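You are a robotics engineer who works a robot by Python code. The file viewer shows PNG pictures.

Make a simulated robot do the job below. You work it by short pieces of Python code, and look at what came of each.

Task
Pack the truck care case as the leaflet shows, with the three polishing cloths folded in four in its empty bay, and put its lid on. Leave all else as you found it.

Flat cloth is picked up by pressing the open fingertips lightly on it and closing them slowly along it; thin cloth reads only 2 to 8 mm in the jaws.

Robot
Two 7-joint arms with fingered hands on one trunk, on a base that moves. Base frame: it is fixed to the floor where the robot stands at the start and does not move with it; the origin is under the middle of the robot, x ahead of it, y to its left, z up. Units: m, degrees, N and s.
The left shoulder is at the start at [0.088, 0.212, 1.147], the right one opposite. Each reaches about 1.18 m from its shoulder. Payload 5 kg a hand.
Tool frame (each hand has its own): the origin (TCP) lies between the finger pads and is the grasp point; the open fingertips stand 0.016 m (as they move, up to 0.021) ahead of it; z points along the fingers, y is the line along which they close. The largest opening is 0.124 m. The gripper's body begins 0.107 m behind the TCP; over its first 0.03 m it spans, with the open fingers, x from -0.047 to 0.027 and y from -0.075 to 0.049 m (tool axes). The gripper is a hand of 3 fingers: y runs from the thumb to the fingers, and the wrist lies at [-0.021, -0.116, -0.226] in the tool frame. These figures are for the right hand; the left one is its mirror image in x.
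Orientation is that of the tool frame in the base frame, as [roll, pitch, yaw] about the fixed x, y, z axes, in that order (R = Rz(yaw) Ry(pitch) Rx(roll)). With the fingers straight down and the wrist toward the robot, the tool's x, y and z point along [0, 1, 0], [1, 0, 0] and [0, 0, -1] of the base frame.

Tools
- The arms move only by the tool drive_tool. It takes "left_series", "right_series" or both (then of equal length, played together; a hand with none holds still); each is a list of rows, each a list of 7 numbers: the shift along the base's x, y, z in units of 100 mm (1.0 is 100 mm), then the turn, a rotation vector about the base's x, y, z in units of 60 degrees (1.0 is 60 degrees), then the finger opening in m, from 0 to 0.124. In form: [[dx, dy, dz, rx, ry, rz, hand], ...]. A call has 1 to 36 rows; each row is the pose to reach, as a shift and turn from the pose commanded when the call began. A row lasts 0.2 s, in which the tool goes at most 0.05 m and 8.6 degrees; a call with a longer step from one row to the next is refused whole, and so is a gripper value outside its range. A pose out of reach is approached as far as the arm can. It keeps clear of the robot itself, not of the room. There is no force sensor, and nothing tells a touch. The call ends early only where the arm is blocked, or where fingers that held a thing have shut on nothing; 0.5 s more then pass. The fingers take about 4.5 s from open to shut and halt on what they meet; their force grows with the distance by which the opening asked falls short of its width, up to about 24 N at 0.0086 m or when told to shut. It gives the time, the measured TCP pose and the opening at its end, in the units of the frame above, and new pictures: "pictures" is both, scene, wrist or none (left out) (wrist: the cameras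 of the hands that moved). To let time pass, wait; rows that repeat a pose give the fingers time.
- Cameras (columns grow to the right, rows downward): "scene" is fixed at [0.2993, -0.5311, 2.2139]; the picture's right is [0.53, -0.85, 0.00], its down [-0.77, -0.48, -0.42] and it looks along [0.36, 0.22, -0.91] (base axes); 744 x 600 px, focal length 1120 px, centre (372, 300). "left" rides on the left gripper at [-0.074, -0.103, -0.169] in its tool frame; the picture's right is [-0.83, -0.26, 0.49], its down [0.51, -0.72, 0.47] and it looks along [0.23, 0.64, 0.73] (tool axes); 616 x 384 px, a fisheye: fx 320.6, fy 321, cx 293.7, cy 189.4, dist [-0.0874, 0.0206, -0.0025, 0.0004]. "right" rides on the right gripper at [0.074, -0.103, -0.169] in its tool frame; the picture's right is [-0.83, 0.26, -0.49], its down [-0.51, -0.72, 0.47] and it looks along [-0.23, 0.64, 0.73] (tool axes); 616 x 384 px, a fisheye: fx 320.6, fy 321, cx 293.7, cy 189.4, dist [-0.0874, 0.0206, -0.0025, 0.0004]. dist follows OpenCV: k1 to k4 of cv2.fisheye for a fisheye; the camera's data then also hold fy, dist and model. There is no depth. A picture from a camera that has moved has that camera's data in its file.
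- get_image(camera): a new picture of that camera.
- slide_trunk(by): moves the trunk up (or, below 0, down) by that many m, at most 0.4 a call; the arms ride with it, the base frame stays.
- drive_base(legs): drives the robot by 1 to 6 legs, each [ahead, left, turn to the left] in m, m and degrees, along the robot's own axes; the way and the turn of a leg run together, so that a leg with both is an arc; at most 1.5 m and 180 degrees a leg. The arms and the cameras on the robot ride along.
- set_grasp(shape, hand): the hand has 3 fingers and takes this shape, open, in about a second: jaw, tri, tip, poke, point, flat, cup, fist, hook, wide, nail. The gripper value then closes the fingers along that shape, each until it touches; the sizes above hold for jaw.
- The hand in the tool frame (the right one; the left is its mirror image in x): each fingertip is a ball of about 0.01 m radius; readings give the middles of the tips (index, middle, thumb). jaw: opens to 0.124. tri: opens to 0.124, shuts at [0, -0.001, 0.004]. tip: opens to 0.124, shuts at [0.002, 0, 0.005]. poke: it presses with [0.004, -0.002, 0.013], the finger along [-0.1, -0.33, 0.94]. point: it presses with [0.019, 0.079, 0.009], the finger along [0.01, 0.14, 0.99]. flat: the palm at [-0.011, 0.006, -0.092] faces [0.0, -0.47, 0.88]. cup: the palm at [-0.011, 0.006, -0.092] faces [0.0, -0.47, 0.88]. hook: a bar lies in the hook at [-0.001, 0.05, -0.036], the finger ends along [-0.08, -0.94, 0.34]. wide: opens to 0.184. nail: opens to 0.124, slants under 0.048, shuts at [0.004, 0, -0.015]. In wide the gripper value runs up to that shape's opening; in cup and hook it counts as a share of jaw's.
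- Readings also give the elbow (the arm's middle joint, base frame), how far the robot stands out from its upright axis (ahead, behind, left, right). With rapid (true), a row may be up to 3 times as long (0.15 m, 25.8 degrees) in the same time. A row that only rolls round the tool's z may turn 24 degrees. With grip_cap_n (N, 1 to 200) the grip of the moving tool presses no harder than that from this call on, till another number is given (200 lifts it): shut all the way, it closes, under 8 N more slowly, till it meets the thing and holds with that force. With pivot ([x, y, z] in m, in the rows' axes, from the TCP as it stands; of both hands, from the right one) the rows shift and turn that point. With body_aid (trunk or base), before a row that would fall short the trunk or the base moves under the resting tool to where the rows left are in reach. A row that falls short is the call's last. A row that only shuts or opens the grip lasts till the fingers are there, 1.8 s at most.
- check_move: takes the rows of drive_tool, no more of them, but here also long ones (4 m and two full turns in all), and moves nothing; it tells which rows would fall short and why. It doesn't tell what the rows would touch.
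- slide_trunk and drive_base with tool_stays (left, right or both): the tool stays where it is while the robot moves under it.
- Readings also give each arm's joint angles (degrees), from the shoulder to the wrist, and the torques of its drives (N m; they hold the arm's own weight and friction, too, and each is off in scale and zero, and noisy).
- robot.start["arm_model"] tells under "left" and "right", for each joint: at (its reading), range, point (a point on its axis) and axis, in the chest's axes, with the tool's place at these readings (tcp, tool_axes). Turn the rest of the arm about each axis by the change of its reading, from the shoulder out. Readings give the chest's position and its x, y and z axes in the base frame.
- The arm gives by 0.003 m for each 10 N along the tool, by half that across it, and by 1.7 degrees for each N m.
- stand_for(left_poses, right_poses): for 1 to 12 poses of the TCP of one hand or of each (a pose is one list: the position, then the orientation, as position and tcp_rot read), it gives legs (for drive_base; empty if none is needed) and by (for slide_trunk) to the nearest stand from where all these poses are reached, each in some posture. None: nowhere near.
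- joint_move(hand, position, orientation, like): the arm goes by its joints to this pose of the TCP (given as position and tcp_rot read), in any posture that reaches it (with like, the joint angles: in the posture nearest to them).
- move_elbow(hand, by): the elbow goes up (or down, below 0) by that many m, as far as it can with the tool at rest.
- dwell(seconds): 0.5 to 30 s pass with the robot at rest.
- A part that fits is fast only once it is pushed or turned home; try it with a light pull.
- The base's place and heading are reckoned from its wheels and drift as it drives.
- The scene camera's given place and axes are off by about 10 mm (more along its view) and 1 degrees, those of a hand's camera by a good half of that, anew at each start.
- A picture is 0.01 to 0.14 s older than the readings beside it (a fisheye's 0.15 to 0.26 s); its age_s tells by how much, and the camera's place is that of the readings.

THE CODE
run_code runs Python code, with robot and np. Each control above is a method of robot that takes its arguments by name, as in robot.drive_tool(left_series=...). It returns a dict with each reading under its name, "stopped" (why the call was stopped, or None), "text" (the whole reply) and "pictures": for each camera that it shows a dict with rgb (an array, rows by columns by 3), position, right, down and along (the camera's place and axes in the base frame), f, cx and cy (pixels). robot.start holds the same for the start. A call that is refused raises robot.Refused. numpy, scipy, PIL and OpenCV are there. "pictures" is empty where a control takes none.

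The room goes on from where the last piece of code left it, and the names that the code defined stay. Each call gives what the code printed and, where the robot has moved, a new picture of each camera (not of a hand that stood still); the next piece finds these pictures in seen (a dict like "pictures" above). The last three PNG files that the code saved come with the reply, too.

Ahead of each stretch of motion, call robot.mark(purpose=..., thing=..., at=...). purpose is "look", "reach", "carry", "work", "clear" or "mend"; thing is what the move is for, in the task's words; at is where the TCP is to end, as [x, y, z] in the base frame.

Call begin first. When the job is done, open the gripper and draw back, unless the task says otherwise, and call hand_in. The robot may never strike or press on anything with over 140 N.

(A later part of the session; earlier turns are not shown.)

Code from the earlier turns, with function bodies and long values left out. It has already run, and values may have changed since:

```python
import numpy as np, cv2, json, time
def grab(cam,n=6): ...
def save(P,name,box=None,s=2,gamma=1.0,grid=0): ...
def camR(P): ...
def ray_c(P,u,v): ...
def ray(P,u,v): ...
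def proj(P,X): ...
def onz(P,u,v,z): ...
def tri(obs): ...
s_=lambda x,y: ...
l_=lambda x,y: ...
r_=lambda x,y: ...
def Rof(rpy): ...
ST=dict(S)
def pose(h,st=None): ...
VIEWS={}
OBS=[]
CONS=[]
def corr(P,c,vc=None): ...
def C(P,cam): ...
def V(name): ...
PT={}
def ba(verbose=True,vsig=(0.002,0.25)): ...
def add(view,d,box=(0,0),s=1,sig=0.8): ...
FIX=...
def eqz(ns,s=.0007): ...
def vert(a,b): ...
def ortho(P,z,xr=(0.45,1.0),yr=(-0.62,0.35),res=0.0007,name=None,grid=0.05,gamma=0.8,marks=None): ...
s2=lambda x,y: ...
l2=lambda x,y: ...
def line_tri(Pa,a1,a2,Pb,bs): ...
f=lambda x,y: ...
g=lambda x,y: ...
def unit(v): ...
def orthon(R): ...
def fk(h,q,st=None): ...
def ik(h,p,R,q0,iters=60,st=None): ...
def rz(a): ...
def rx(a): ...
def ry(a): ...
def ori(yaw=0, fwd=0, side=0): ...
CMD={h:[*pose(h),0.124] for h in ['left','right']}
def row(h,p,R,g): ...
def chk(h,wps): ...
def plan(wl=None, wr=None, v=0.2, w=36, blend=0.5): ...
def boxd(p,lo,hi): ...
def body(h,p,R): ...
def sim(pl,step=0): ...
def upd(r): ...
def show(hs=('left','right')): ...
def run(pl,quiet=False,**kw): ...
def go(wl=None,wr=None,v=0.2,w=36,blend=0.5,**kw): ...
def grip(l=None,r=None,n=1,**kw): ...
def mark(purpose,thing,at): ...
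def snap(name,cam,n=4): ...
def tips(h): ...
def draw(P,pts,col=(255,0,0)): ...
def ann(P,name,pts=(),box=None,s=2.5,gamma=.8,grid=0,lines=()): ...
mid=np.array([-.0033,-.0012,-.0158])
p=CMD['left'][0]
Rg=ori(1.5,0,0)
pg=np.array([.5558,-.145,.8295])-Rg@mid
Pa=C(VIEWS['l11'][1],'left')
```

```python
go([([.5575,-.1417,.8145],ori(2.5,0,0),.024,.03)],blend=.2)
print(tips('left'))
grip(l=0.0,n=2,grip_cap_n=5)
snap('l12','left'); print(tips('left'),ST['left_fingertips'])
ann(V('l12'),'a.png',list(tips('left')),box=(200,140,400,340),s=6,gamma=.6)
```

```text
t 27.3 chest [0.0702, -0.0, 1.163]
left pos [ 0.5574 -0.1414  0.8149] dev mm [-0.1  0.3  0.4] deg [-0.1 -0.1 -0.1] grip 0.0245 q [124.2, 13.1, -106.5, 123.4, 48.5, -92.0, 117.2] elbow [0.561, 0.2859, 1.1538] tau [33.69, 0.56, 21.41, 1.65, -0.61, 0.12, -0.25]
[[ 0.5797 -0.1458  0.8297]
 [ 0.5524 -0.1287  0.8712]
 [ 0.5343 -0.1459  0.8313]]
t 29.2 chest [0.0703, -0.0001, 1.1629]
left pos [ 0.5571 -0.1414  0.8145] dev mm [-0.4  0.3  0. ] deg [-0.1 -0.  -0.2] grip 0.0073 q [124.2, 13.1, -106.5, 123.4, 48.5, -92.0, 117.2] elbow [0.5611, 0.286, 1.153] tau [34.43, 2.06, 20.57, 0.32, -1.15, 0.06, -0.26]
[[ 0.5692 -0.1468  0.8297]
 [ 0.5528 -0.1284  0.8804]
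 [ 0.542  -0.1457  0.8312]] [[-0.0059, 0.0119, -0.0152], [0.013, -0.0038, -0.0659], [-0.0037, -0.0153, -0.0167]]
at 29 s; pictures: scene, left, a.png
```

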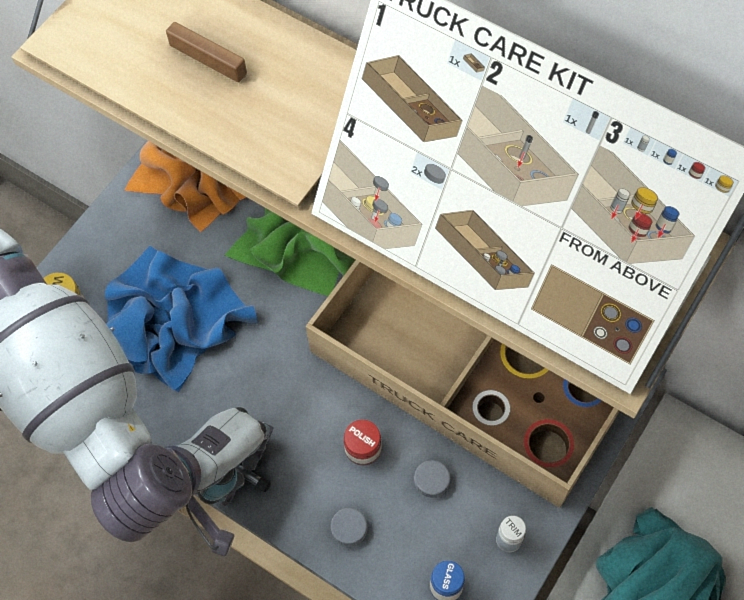

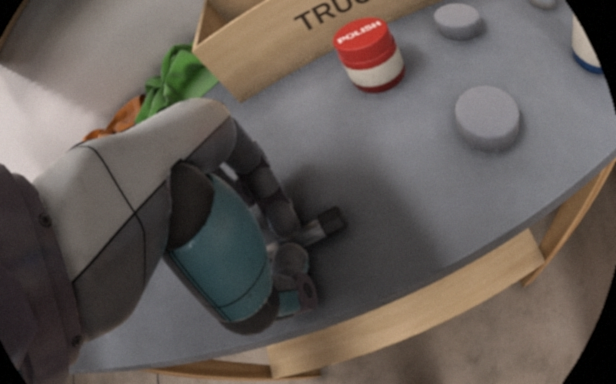

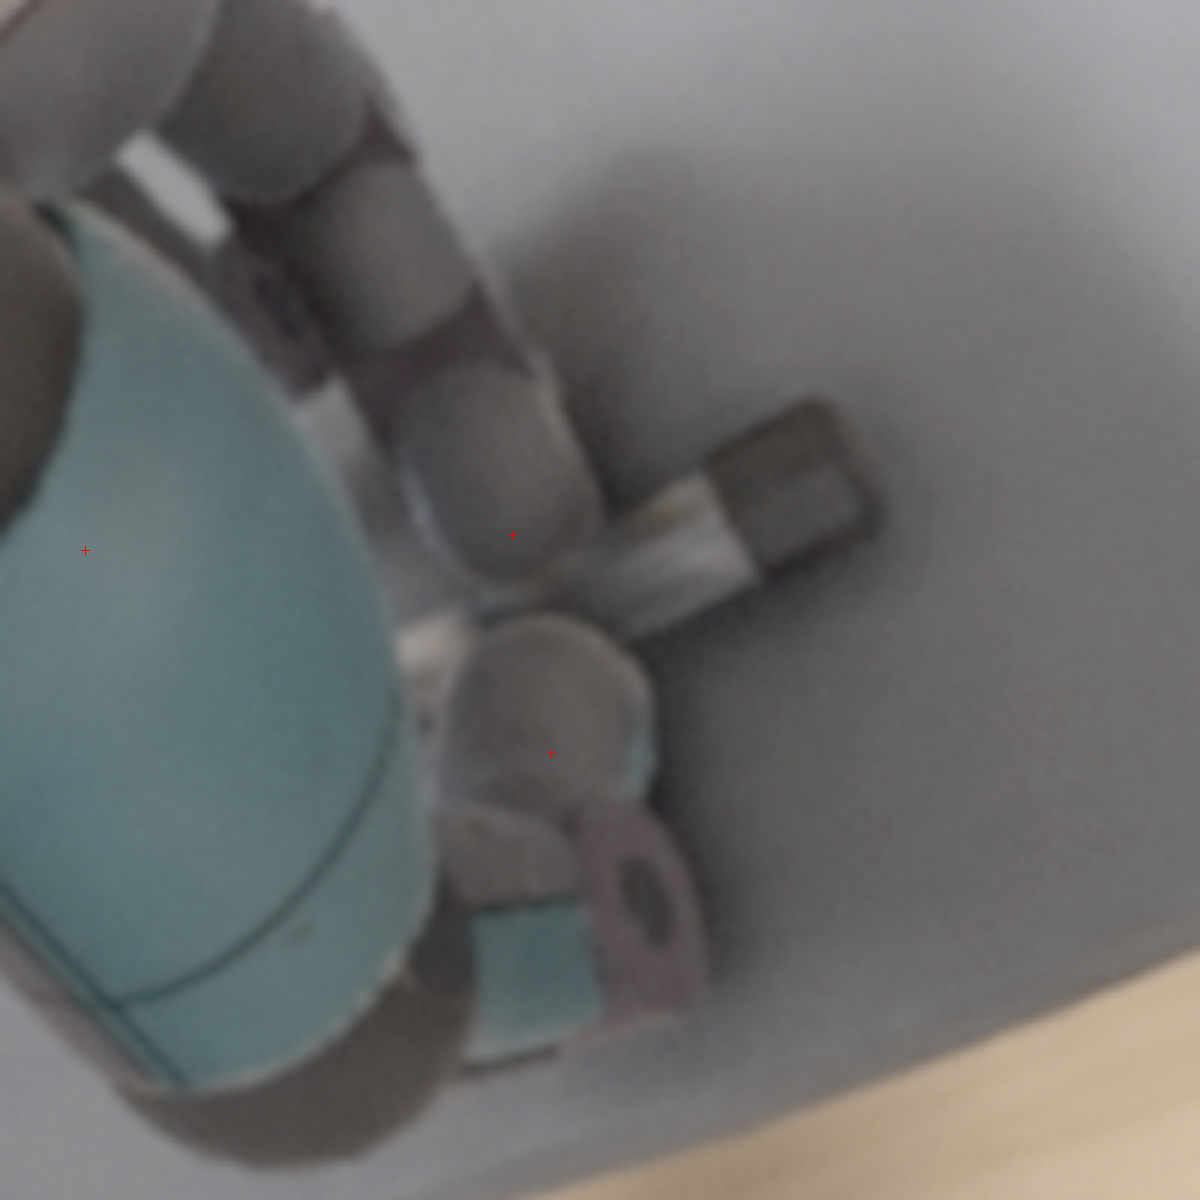

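```python
c10=C(VIEWS['l10'][1],'left'); c11=C(VIEWS['l11'][1],'left'); c12=C(VIEWS['l12'][1],'left')
print(tri([(c10,340,246.8),(c11,200+831/6-.5,140+520/6-.5)]))
print(tri([(c10,340,246.8),(c12,200+796/6-.5,140+487/6-.5)]))
ann(c12,'a.png',list(PT.values()),s=2.5)
ann(c10,'b.png',list(PT.values()),s=2.5)
ann(C(VIEWS['l8'][1],'left'),'c.png',list(PT.values()),s=2.5)
```

```text
(array([ 0.5577, -0.1785,  0.8281]), [array([-0.3, -0.5]), array([0.3, 0.6])])
(array([ 0.5587, -0.1777,  0.8275]), [array([-0.7, -1. ]), array([0.6, 1.4])])
at 29 s; pictures: a.png, b.png, c.png
```

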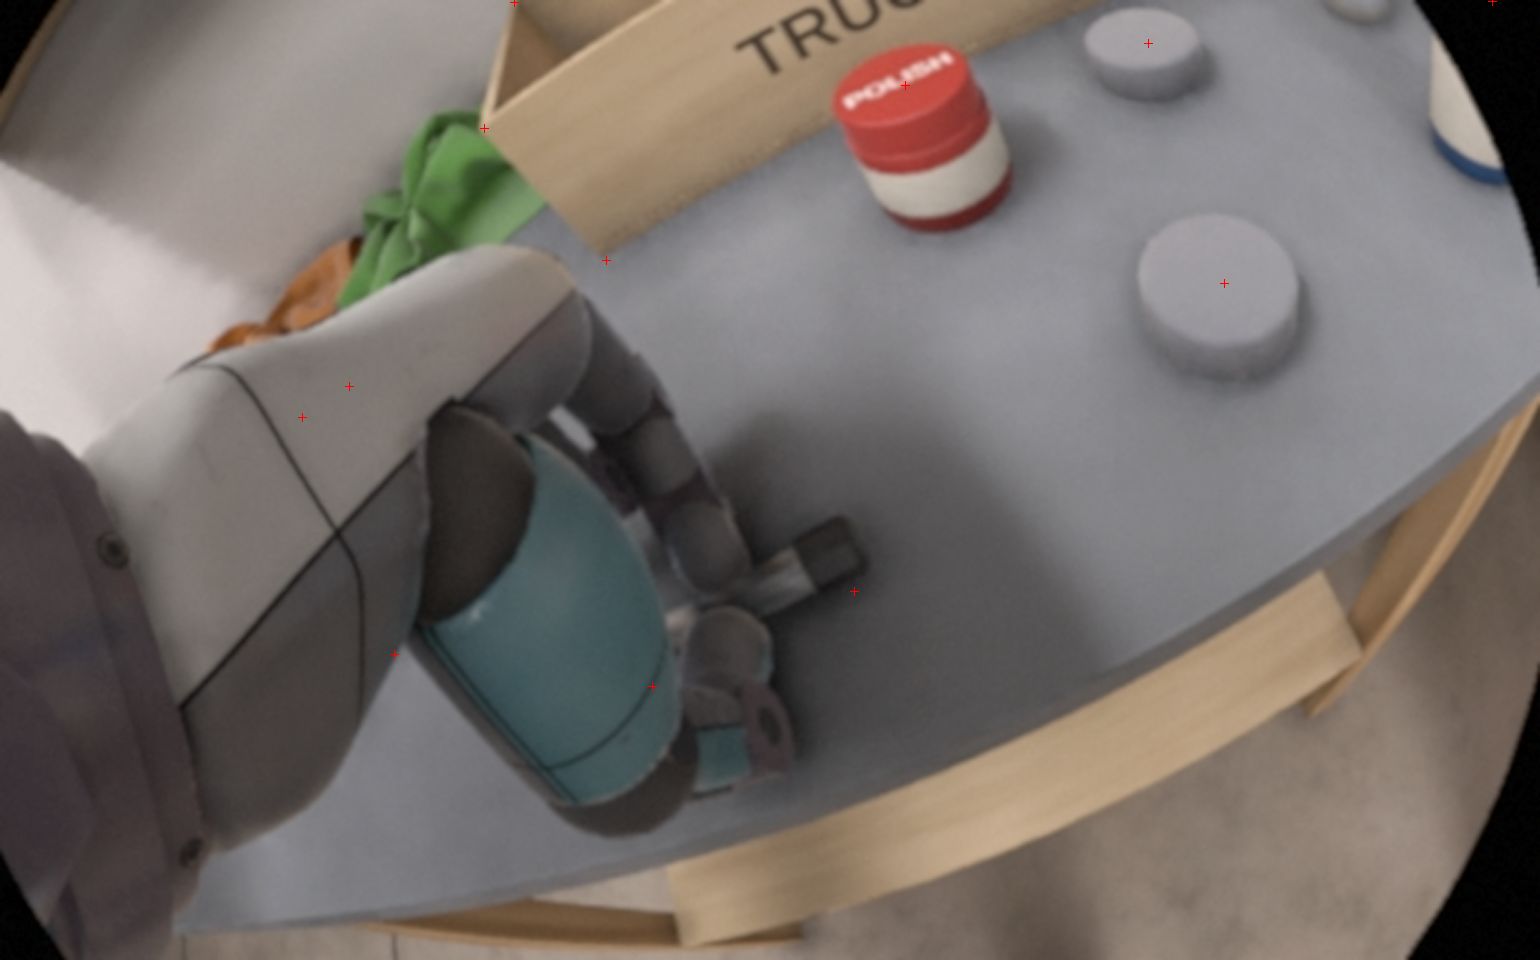

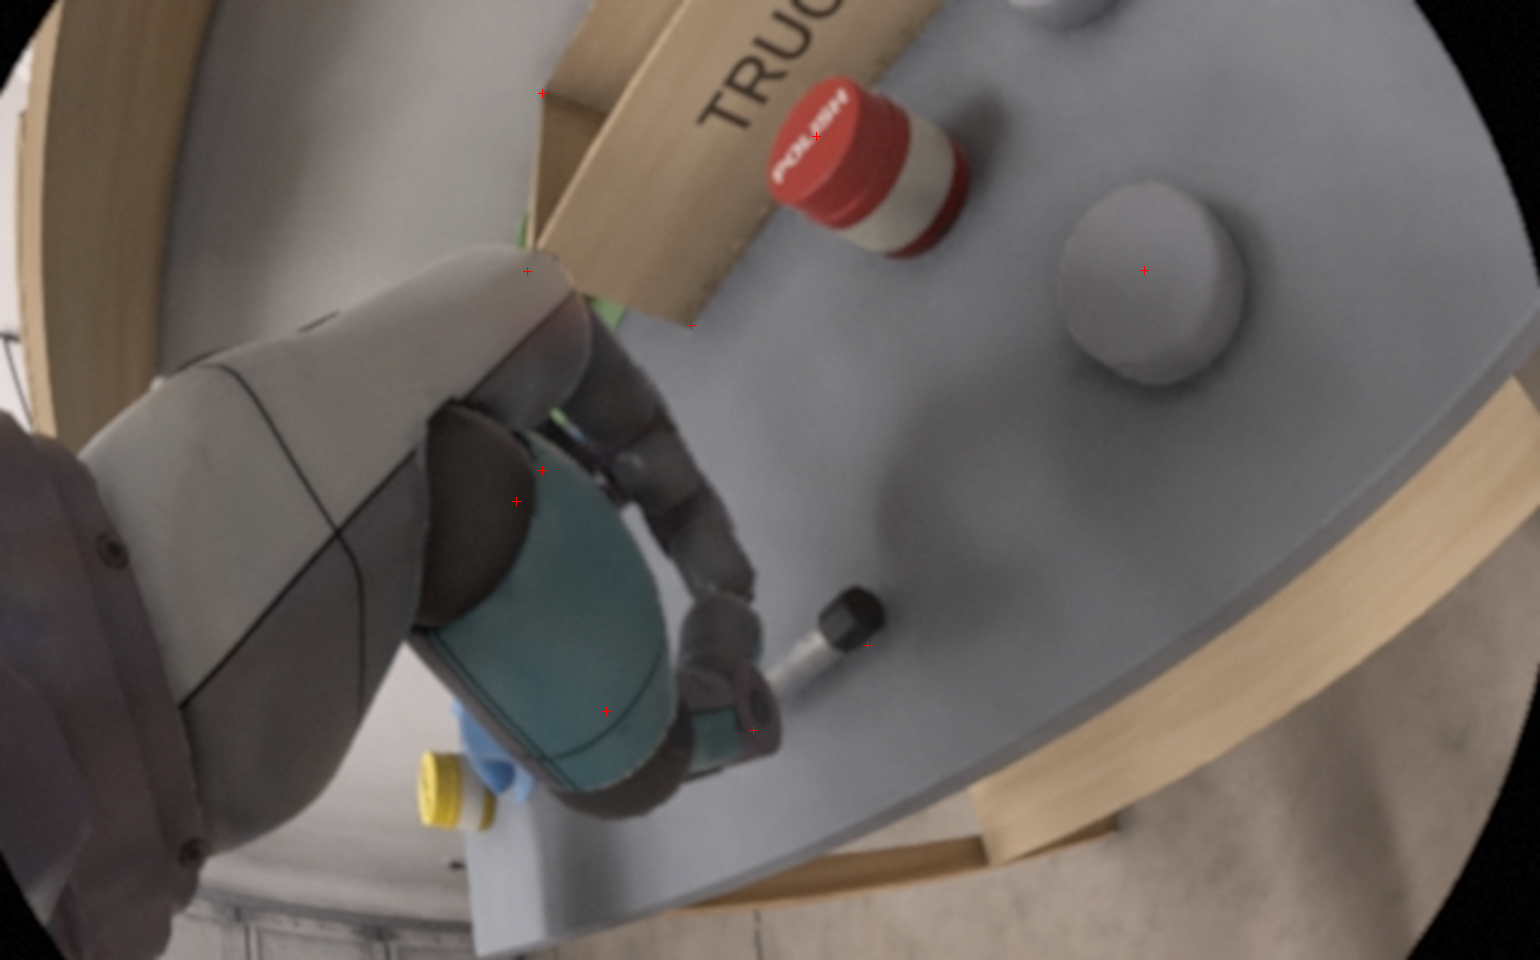

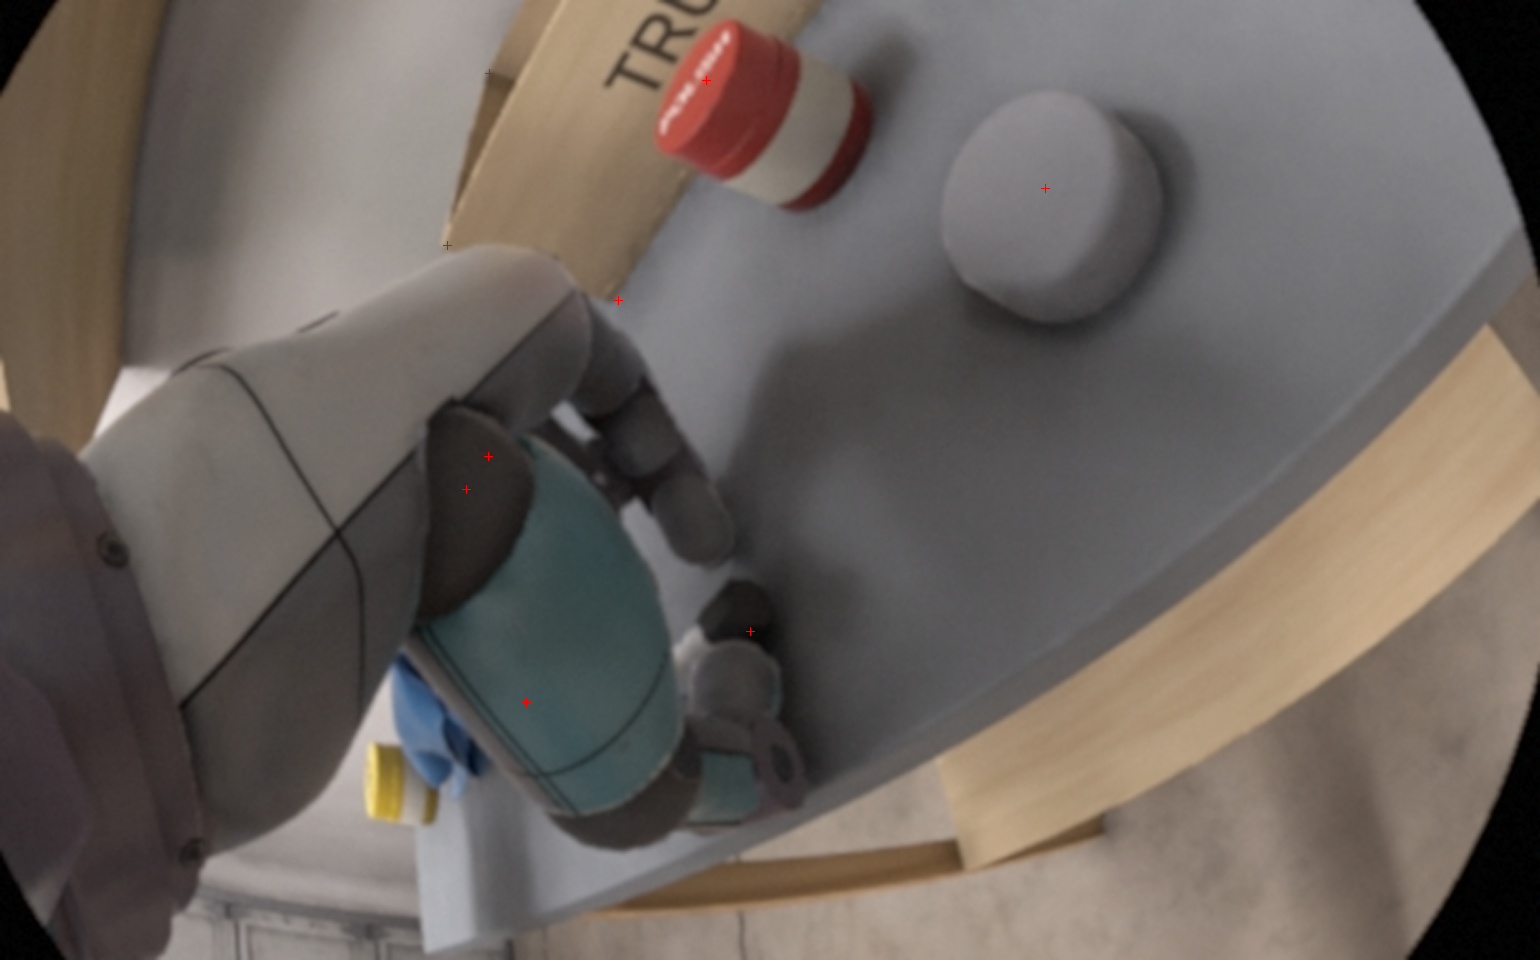

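```python
mark('carry','tyre gauge',[.56,-.2,.93])
p=CMD['left'][0]
try:
    run({'left':[(p+[0,0,d],CMD['left'][1],0.) for d in [.004,.012,.02]]})
finally:
    snap('l13','left'); print(tips('left'),ST['left_fingertips'])
    ann(V('l13'),'a.png',list(tips('left')),box=(200,140,400,340),s=6,gamma=.6)
```

```text
t 30.2 chest [0.0702, -0.0001, 1.1629]
left pos [ 0.557  -0.1417  0.8346] dev mm [-0.5  0.   0.1] deg [-0.1 -0.  -0.2] grip 0.0062 q [125.2, 13.5, -104.6, 124.0, 50.3, -92.9, 116.3] elbow [0.5599, 0.2889, 1.1631] tau [33.02, 1.23, 20.32, -0.53, -1.23, -0.15, -0.19]
[[ 0.5691 -0.1471  0.8498]
 [ 0.5527 -0.1294  0.9023]
 [ 0.5419 -0.146   0.8513]] [[-0.0059, 0.0119, -0.0152], [0.0123, -0.0038, -0.0677], [-0.0037, -0.0153, -0.0167]]
at 30 s; pictures: scene, left, a.png
```

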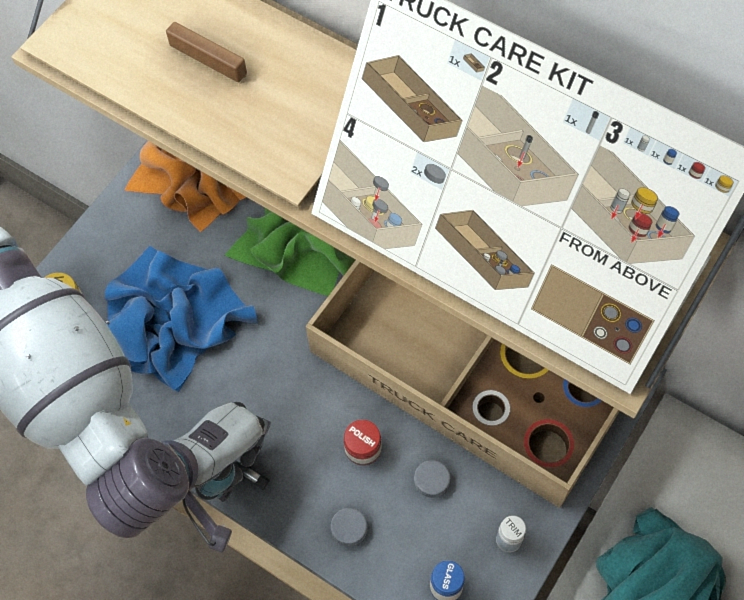

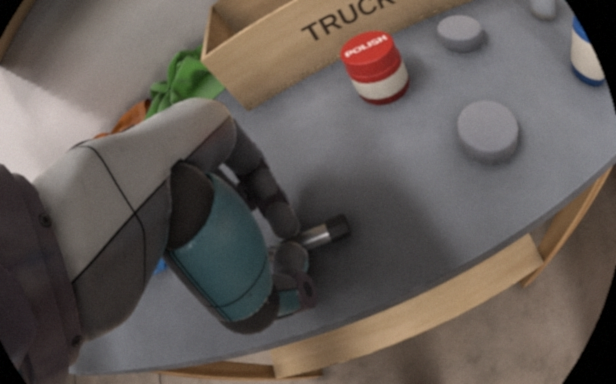

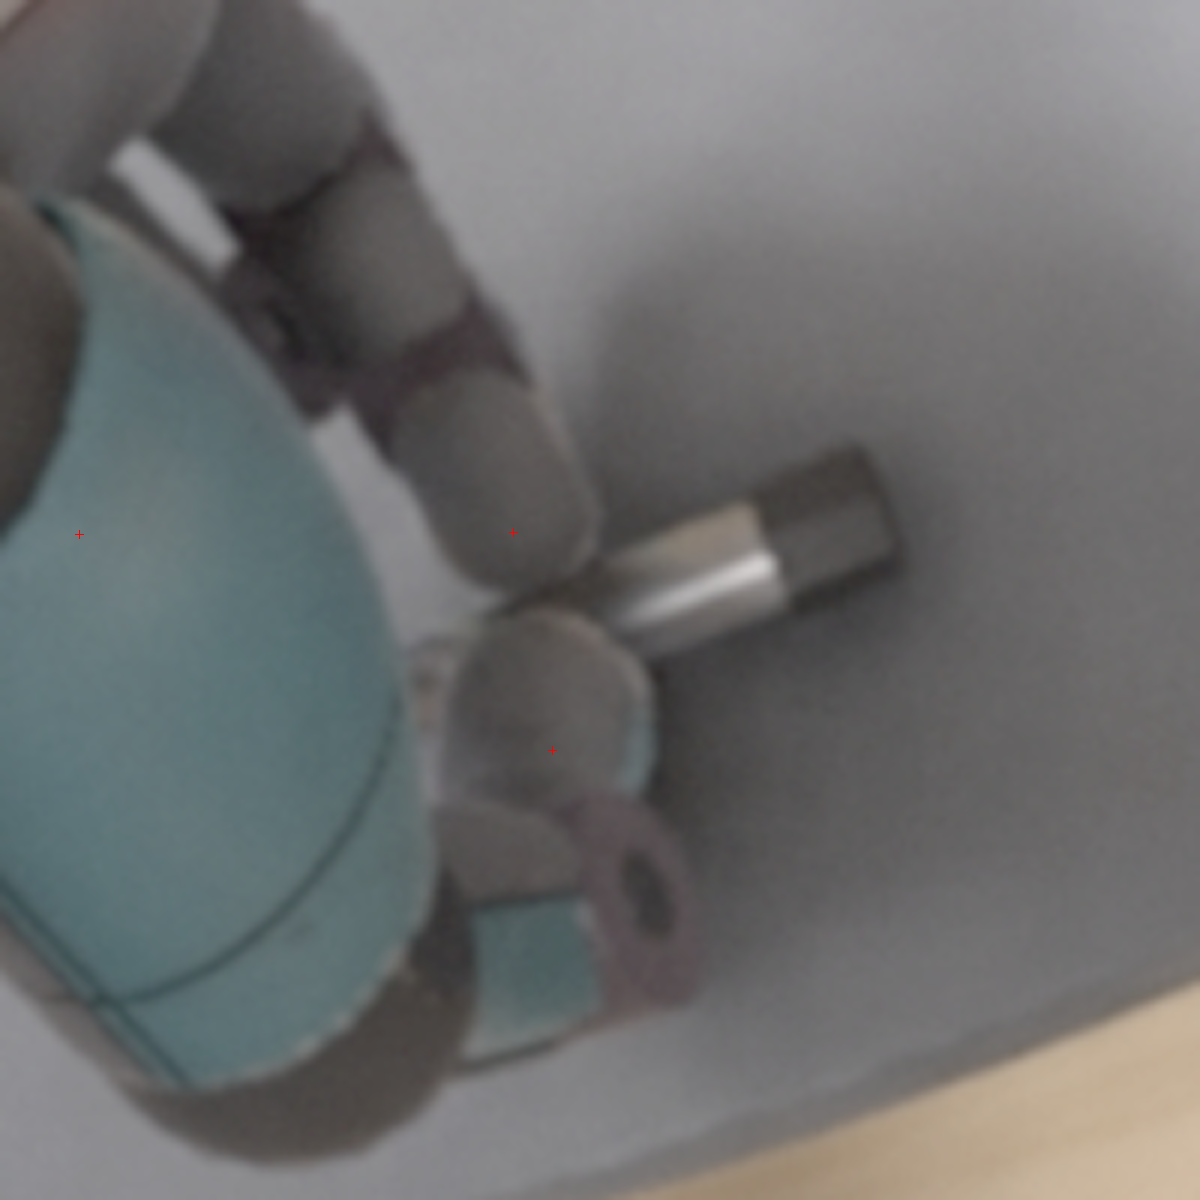

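```python
mark('reach','tyre gauge',[.58,-.225,.945])
r=robot.set_grasp(shape='tri',hand='right'); upd(r); print(ST['right_fingertips'],ST['left_grip_width'])
RL=ori(0,0,-35); RR=ori(0,0,55)
rod=np.array([-.005,-.002,-.0105])      # rod axis at the pinch, left tool frame
M=np.array([.58,-.19,.92])
pL=M-RL@rod; hd=-RL[:,0]
pR=M+hd*(0.04+0.035)
pl=plan([(CMD['left'][0]+[0,0,.03],None,0.,.06),(pL,RL,0.,.1)],[(CMD['right'][0]+[.02,.03,.02],None,.11),(pR,RR,.04,.12,2.4)])
sim(pl,6)
print(robot.check_move(left_series=[row('left',*w) for w in pl['left']],right_series=[row('right',*w) for w in pl['right']])['text'])
```

```text
[[0.0117, 0.0709, 0.0042], [-0.0123, 0.0719, 0.0052], [0.0006, -0.072, 0.0015]] 0.0062
left 0 [ 0.5575 -0.1417  0.8369] [ 125.   13. -104.  124.   51.  -93.  116.] elbow [0.56 0.29 1.16] wrist [ 0.441 -0.125  1.062] 0.142 0.129 0.073
left 6 [ 0.5636 -0.1542  0.8754] [ 126.   17. -100.  126.   49.  -88.  117.] elbow [0.55 0.32 1.17] wrist [ 0.447 -0.103  1.095] 0.149 0.133 0.110
left 12 [ 0.5749 -0.1774  0.8958] [121.  23. -97. 128.  41. -77. 122.] elbow [0.54 0.37 1.13] wrist [ 0.458 -0.065  1.092] 0.170 0.127 0.123
left 17 [ 0.582  -0.1919  0.9085] [117.  26. -95. 129.  34. -70. 125.] elbow [0.53 0.39 1.11] wrist [ 0.466 -0.045  1.081] 0.191 0.123 0.128
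left 18 rows; clear shelf 0.142 case 0.123 table 0.073; ik err 0.0002; max dq 2 [117.  26. -95. 129.  34. -70. 125.]
right 0 [ 0.4354 -0.5399  0.9613] [ 44. 145. -51. 135.  30.   3.  91.] elbow [ 0.04 -0.51  1.53] wrist [ 0.319 -0.561  1.186] 0.287 0.286 0.202
right 6 [ 0.4851 -0.4476  0.9756] [ 45. 138. -41. 135. -32.   8. 165.] elbow [ 0.04 -0.55  1.49] wrist [ 0.369 -0.521  1.19 ] 0.236 0.249 0.209
right 12 [ 0.5435 -0.3269  0.9678] [ 41. 119. -30. 133. -22.   9. 169.] elbow [ 0.09 -0.64  1.37] wrist [ 0.428 -0.486  1.129] 0.197 0.186 0.184
right 17 [ 0.58   -0.2514  0.963 ] [ 26. 105. -14. 130. -18.   7. 170.] elbow [ 0.14 -0.68  1.27] wrist [ 0.464 -0.448  1.075] 0.183 0.143 0.161
right 18 rows; clear shelf 0.183 case 0.143 table 0.161; ik err 0.0002; max dq 44 [ 26. 105. -14. 130. -18.   7. 170.]
every row is in reach
left fingertips at the last pose, as now bent (base frame): [[0.594, -0.188, 0.924], [0.578, -0.142, 0.957], [0.567, -0.184, 0.924]]
right fingertips at the last pose, as now bent (base frame): [[0.651, -0.241, 0.97], [0.652, -0.255, 0.949], [0.508, -0.25, 0.961]]
at 31 s; pictures: scene
```

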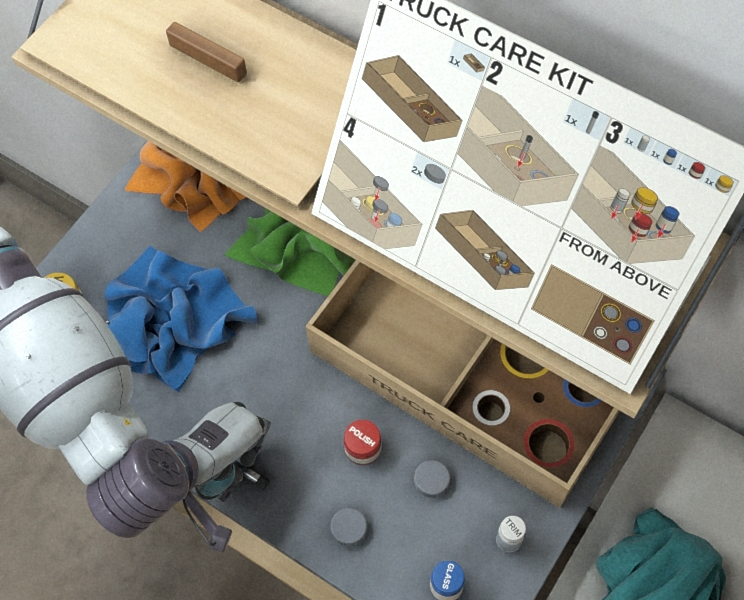

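```python
run(pl)
snap('l14','left'); snap('r14','right'); snap('s14','scene')
print(ST['right_fingertips'],ST['left_fingertips'])
axis=[M-hd*.03,M+hd*.04]
ann(V('l14'),'a.png',list(tips('left'))+list(tips('right')),box=(200,100,460,340),s=5,gamma=.6,lines=[axis])
ann(V('r14'),'b.png',list(tips('left'))+list(tips('right')),box=(140,100,400,340),s=5,gamma=.6,lines=[axis])
ann(V('s14'),'c.png',list(tips('left'))+list(tips('right')),box=(180,360,400,540),s=5,gamma=.6,lines=[axis])
```

```text
t 35.2 chest [0.0701, 0.0003, 1.163]
left pos [ 0.582  -0.1915  0.9084] dev mm [ 0.   0.4 -0.1] deg [-0.2 -0.1 -0. ] grip 0.006 q [117.5, 26.5, -95.2, 128.9, 34.1, -69.6, 125.1] elbow [0.5289, 0.3932, 1.1079] tau [33.68, -0.06, 22.28, 2.45, -1.73, 0.76, -0.28]
right pos [ 0.5799 -0.2512  0.9632] dev mm [-0.1  0.2  0.2] deg [ 0.1 -0.1 -0.1] grip 0.04 q [21.4, 111.9, -13.2, 130.5, 40.6, 8.7, 114.0] elbow [0.155, -0.6589, 1.3132] tau [20.19, 30.97, 17.39, -2.09, 0.03, 1.47, -0.54]
[[0.0125, 0.0293, 0.0051], [-0.0122, 0.0288, 0.0047], [0.0005, -0.0304, 0.0042]] [[-0.0058, 0.0109, -0.015], [0.0127, -0.0028, -0.0692], [-0.0037, -0.0153, -0.0167]]
at 35 s; pictures: scene, right, left, a.png, b.png, c.png
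```

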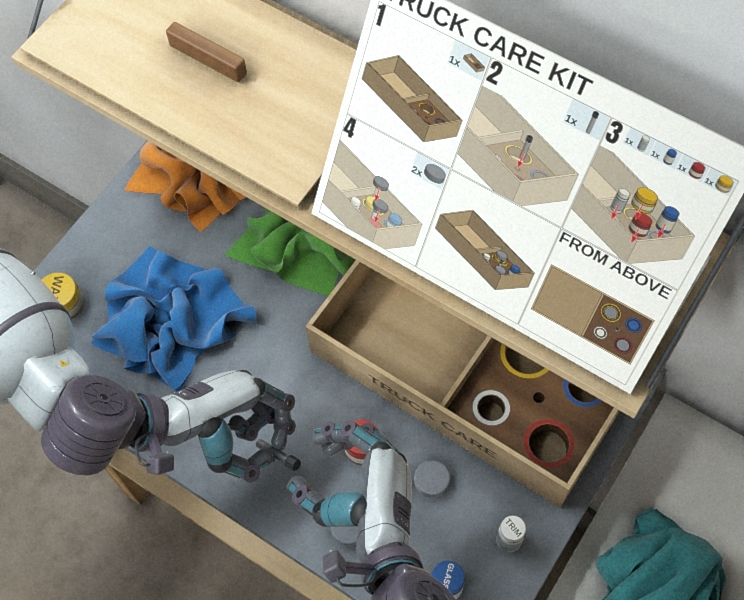

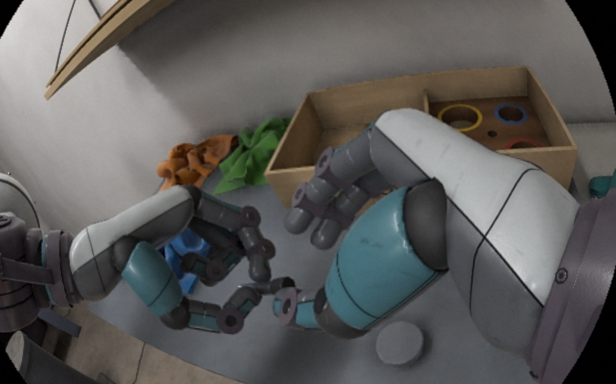

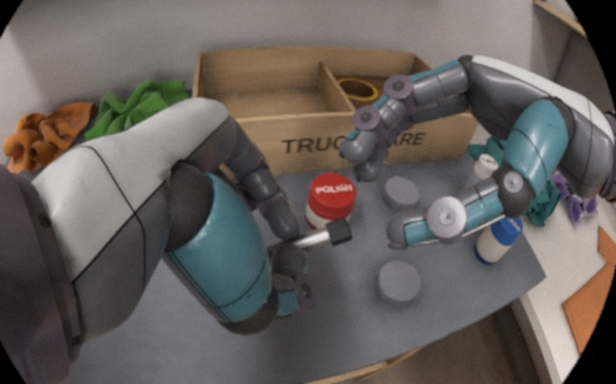

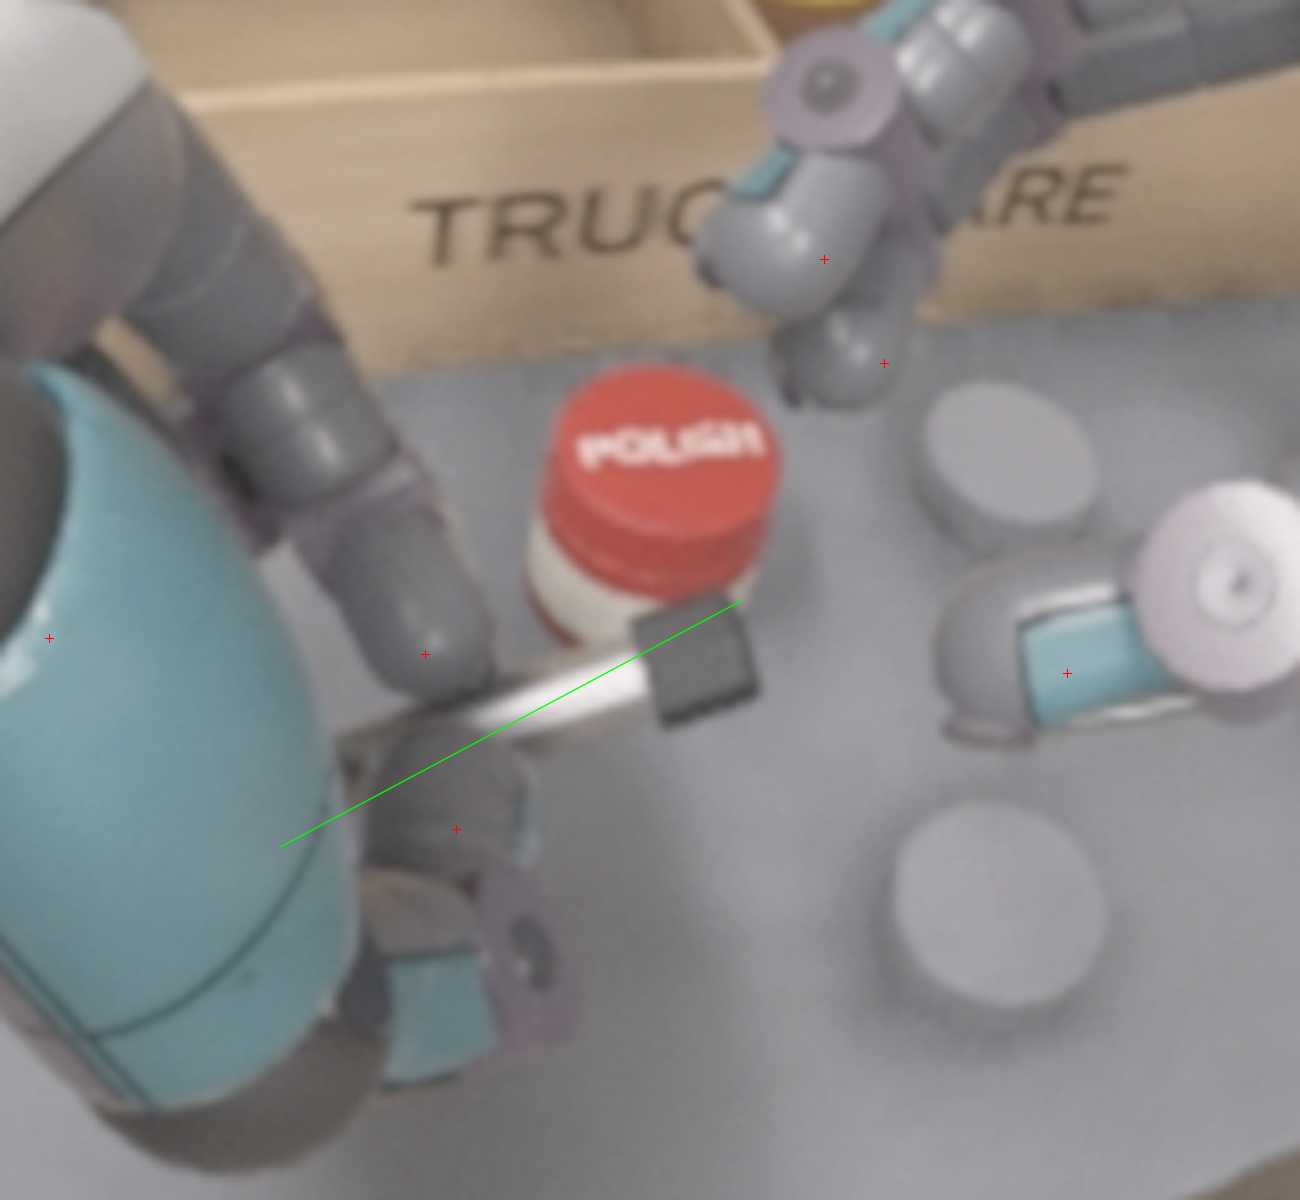

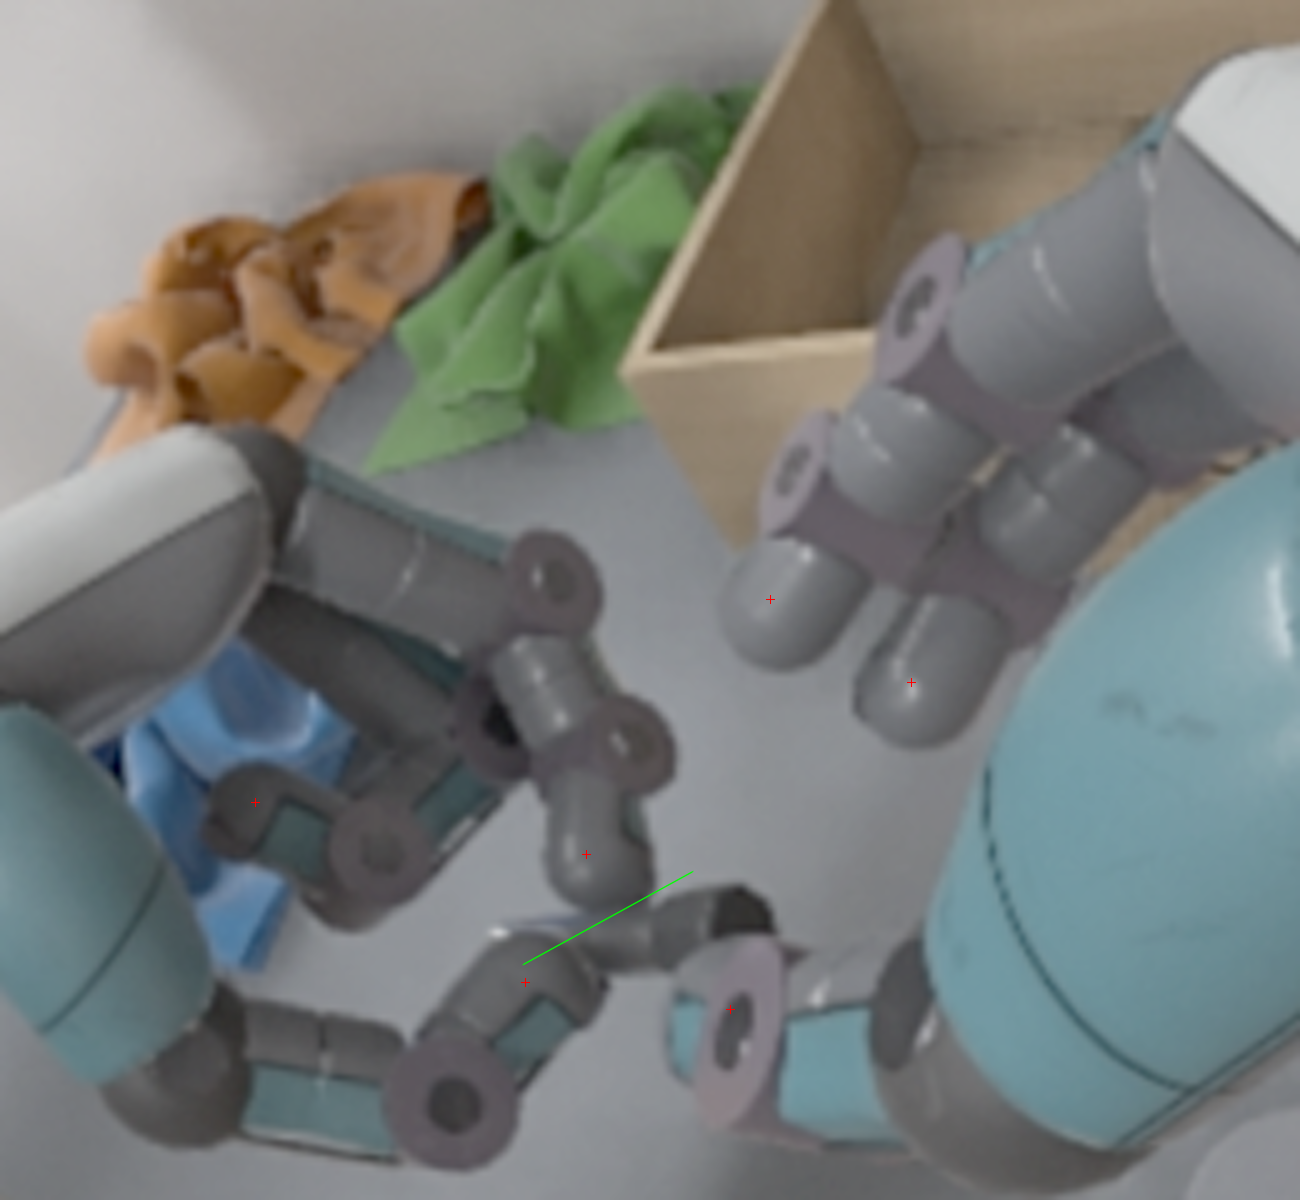

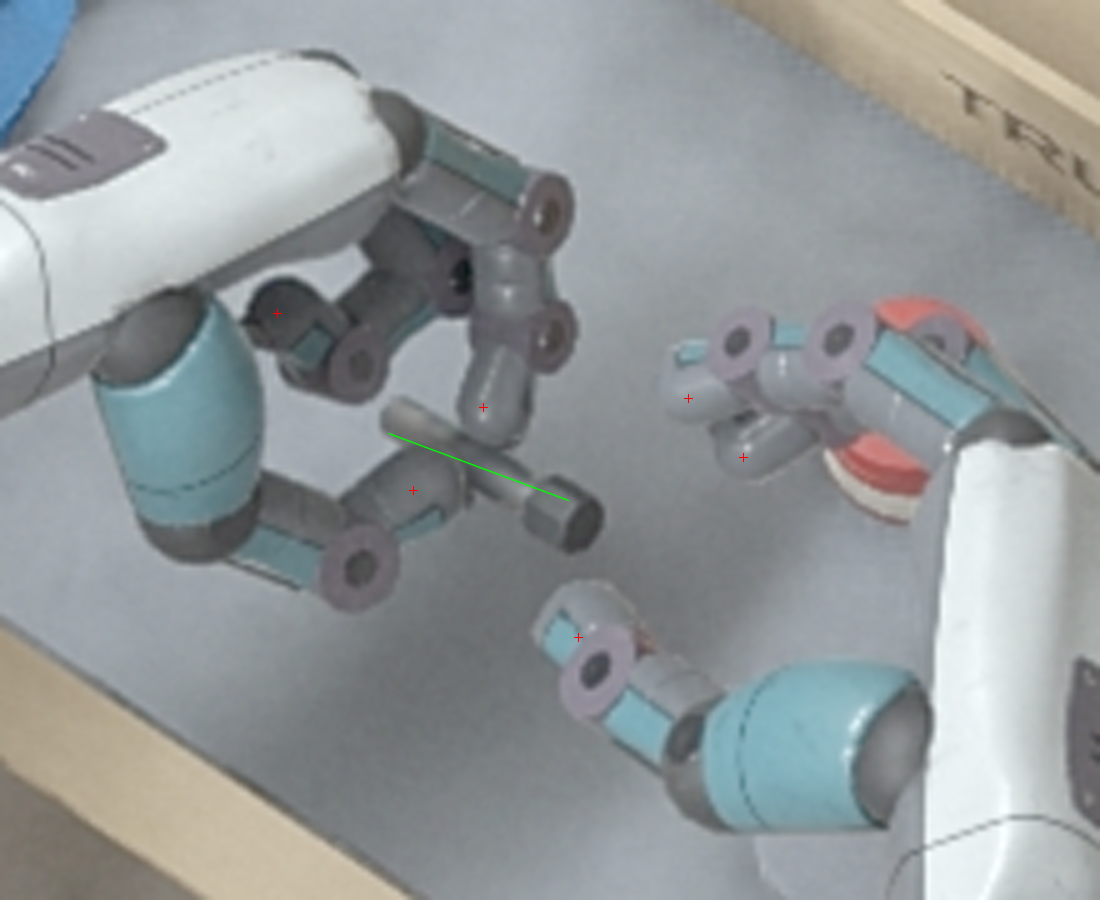

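```python
add('l14',{'Ri':(785,240),'Rm':(845,345),'Rt':(1012,640),'Li':(432,640),'hc':(696,660),'he':(742,645),'polish':(668,450),'pad1':(1012,452),'pad2':(1000,900)},(200,100),5,.8)
add('l14',{'cFLt':(196.0,0+117)},s=1,sig=3); OBS.pop()
add('r14',{'Ri':(782,607),'Rm':(917,685),'Li':(598,857),'Lt':(540,995),'Lm':(258,812),'he':(742,917),'hc':(712,927),'cFLt':(622,370),'greenA':(363,472)},(140,100),5,.8)
add('s14',{'Ri':(696,385),'Rm':(752,447),'Rt':(585,618),'Li':(495,410),'Lt':(430,482),'Lm':(285,315),'he':(580,528),'hc':(563,514)},(180,360),5,.8)
add('l12',{'polish':(904,84),'pad1':(1142,41),'pad2':(1218,279),'cFLt':(480,122),'cFLb':(603,254)},s=2.5,sig=1.)
add('l10',{'polish':(814,138),'pad2':(1140,273),'cBLt':(543,92),'cFLb':(690,326)},s=2.5,sig=1.)
tR=tips('right'); tL=tips('left')
FIX+=[('r14',tR[0],140+782/5-.5,100+607/5-.5,1.5),('r14',tR[1],140+917/5-.5,100+685/5-.5,1.5),('l14',tL[0],200+432/5-.5,100+640/5-.5,1.5)]
CONS.append(lambda p:np.r_[p['Ri']-tR0[0],p['Rm']-tR0[1],p['Rt']-tR0[2],p['Li']-tL0[0],p['Lt']-tL0[2]]/.005)
tR0=tR.copy();tL0=tL.copy()
ba()
print('R tips true-told',np.array([PT['Ri'],PT['Rm'],PT['Rt']])-tR)
print('L tips true-told',np.array([PT['Li'],PT['Lm'],PT['Lt']])-tL)
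save(V('r14'),'a.png',box=(250,40,616,200),s=4,gamma=.7,grid=20)
```

```text
cost 40.35575340794463
scene [ -0.184    0.5832 -10.0952] [ 0.8049 -0.8754  0.4871]
left [-5.2328 -1.108  -5.7898] [-0.1212  0.0864 -0.4322]
right [-3.2449 -5.8353 -1.6505] [-0.2137  0.5339  0.0057]
l0 [-1.2547  0.0292  0.5314] [-0.135  -0.098  -0.0523]
r0 [-0.0004  1.5112  0.3023] [ 0.0682 -0.0444 -0.0049]
l1 [ 0.8156 -0.3271  0.4818] [ 0.002  -0.1037  0.034 ]
l2 [ 0. -0. -0.] [-0.  0. -0.]
l3 [-0.  0.  0.] [ 0.  0. -0.]
r3 [-0. -0. -0.] [ 0. -0.  0.]
l4 [-0. -0. -0.] [-0. -0.  0.]
l5 [-0. -0.  0.] [0. 0. 0.]
l6 [ 0. -0. -0.] [-0.  0. -0.]
l7 [-0. -0.  0.] [-0.  0. -0.]
l8 [-0.  0.  0.] [-0. -0. -0.]
l9 [ 0. -0.  0.] [ 0.  0. -0.]
l10 [ 0.0498 -0.2906  0.4259] [ 0.0257 -0.1053  0.0965]
l11 [ 0. -0. -0.] [-0. -0. -0.]
l12 [-1.2353 -0.0072  0.4338] [-0.1974  0.1264  0.0799]
l13 [-0.  0.  0.] [0. 0. 0.]
l14 [-0.64   -1.5374 -1.0626] [ 0.2007  0.0855 -0.2373]
r14 [0.6128 0.2561 0.5514] [-0.1087  0.0379 -0.016 ]
Li [ 0.5925 -0.1895  0.9243] [('l14', [-0.2, -0.5]), ('r14', [0.1, 0.8]), ('s14', [-0.1, 0.0])]
Lm [ 0.5778 -0.1425  0.9589] [('r14', [0.2, -0.2]), ('s14', [-0.3, 0.2])]
Lt [ 0.568  -0.1848  0.9207] [('r14', [0.5, -1.1]), ('s14', [-1.2, 1.2])]
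Ri [ 0.6123 -0.2384  0.9679] [('l14', [0.2, 0.6]), ('r14', [-0.3, -0.7]), ('s14', [0.2, 0.1])]
Rm [ 0.612  -0.2527  0.9475] [('l14', [0.4, 0.4]), ('r14', [-0.1, -0.2]), ('s14', [-0.0, -0.6])]
Rt [ 0.5536 -0.2446  0.959 ] [('l14', [0.1, 0.1]), ('s14', [-0.0, -0.2])]
blue [ 0.8802 -0.4717  0.8527] [('l0', [0.1, -0.0]), ('r0', [0.0, -0.1])]
blueA [ 0.6047 -0.0068  0.8228] [('s0', [-1.1, -0.9]), ('l0', [0.4, 0.5]), ('r0', [1.4, 0.3])]
cBLt [ 0.9458 -0.1356  0.9047] [('l0', [0.3, -0.2]), ('l1', [-0.9, 0.4]), ('l10', [-0.5, 0.3])]
cBRt [ 0.9301 -0.5243  0.9048] [('l0', [-0.3, -0.5]), ('r0', [0.2, 0.8])]
cFLb [ 0.7462 -0.1275  0.8206] [('s0', [0.4, -0.1]), ('l0', [0.0, -0.9]), ('r0', [-1.3, -0.5]), ('l1', [0.5, -0.2]), ('l12', [-0.0, 0.5]), ('l10', [-0.2, -0.1])]
cFLt [ 0.7464 -0.1276  0.905 ] [('s0', [0.4, 0.3]), ('l0', [-0.2, 0.9]), ('r14', [0.4, -0.5]), ('l12', [0.4, 0.7])]
cFRb [ 0.731  -0.517   0.8205] [('s0', [-0.8, -0.0]), ('r0', [-0.1, -0.5])]
cFRt [ 0.7309 -0.5164  0.9049] [('s0', [-0.4, -0.3]), ('r0', [1.6, 0.6])]
ghead [ 0.5467 -0.1793  0.828 ] [('s0', [0.9, 0.2]), ('l0', [-0.4, 0.9]), ('r0', [1.1, 0.2]), ('l1', [-0.4, 0.3])]
glass [ 0.5678 -0.4431  0.8826] [('s0', [0.2, 0.1]), ('r0', [-0.2, -0.1])]
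greenA [0.8062 0.056  0.8224] [('s0', [0.7, -0.0]), ('l0', [-0.3, -0.2]), ('r14', [-0.1, 0.7])]
gtip [ 0.5472 -0.1195  0.8271] [('s0', [0.0, 0.1]), ('l0', [-0.1, -0.2]), ('r0', [-0.3, -0.0])]
hc [ 0.5776 -0.22    0.9306] [('l14', [-0.1, -0.1]), ('r14', [-0.0, 0.1]), ('s14', [0.1, 0.3])]
he [ 0.5776 -0.226   0.9325] [('l14', [-0.1, -0.6]), ('r14', [-0.3, 1.4]), ('s14', [0.7, -0.5])]
hole [ 0.8354 -0.4258  0.8528] [('s0', [0.1, -0.0]), ('l0', [-0.0, 0.2])]
orangeA [0.8203 0.1098 0.8203] [('s0', [-0.4, -0.2]), ('l0', [0.2, -0.1])]
pad1 [ 0.6757 -0.3592  0.8346] [('s0', [-0.0, 0.3]), ('l0', [-0.6, -0.4]), ('r0', [-0.1, -0.2]), ('l14', [-0.4, 0.4]), ('l12', [0.7, -0.3])]
pad2 [ 0.5681 -0.3014  0.8345] [('s0', [0.1, -0.2]), ('r0', [-0.0, 0.1]), ('l1', [-0.4, -0.1]), ('l14', [-0.1, 0.5]), ('l12', [0.3, -0.1]), ('l10', [-0.0, -0.1])]
polish [ 0.667  -0.2606  0.8662] [('s0', [-0.0, -0.2]), ('l0', [0.3, 0.3]), ('r0', [-0.6, 0.1]), ('l1', [0.7, -0.2]), ('l14', [0.2, -0.3]), ('l12', [-0.9, -0.5]), ('l10', [0.3, 0.0])]
red [ 0.788  -0.4659  0.8528] [('s0', [0.2, -0.2]), ('l0', [0.1, 0.3])]
trim [ 0.6587 -0.481   0.883 ] [('s0', [0.4, 0.3]), ('r0', [-0.5, -0.4])]
white [ 0.7912 -0.3798  0.8527] [('s0', [0.0, -0.0]), ('l0', [-0.0, 0.1])]
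yellow [ 0.883  -0.3848  0.8526] [('l0', [0.2, -0.4]), ('r0', [-0.3, -0.1])]
fix s0 [-0.9052  1.695 ]
fix s0 [ 0.0949 -2.6394]
fix l0 [3.0318 0.3765]
fix l0 [3.1823 1.2097]
fix l0 [-1.19   -0.1215]
fix r0 [1.1989 0.0469]
fix r0 [0.729  1.0354]
fix r0 [4.2283 0.2982]
fix l1 [-0.7661 -1.6797]
fix r14 [-0.9306 -0.5425]
fix r14 [-0.1559  0.1403]
fix l14 [-0.8556  1.859 ]
R tips true-told [[ 0.0031  0.0015 -0.0027]
 [ 0.0033  0.0017 -0.0031]
 [ 0.0041  0.0028 -0.0022]]
L tips true-told [[-0.0004 -0.0019  0.0003]
 [-0.0014 -0.0013  0.0012]
 [ 0.0013  0.0001 -0.0035]]
at 35 s; pictures: a.png
```

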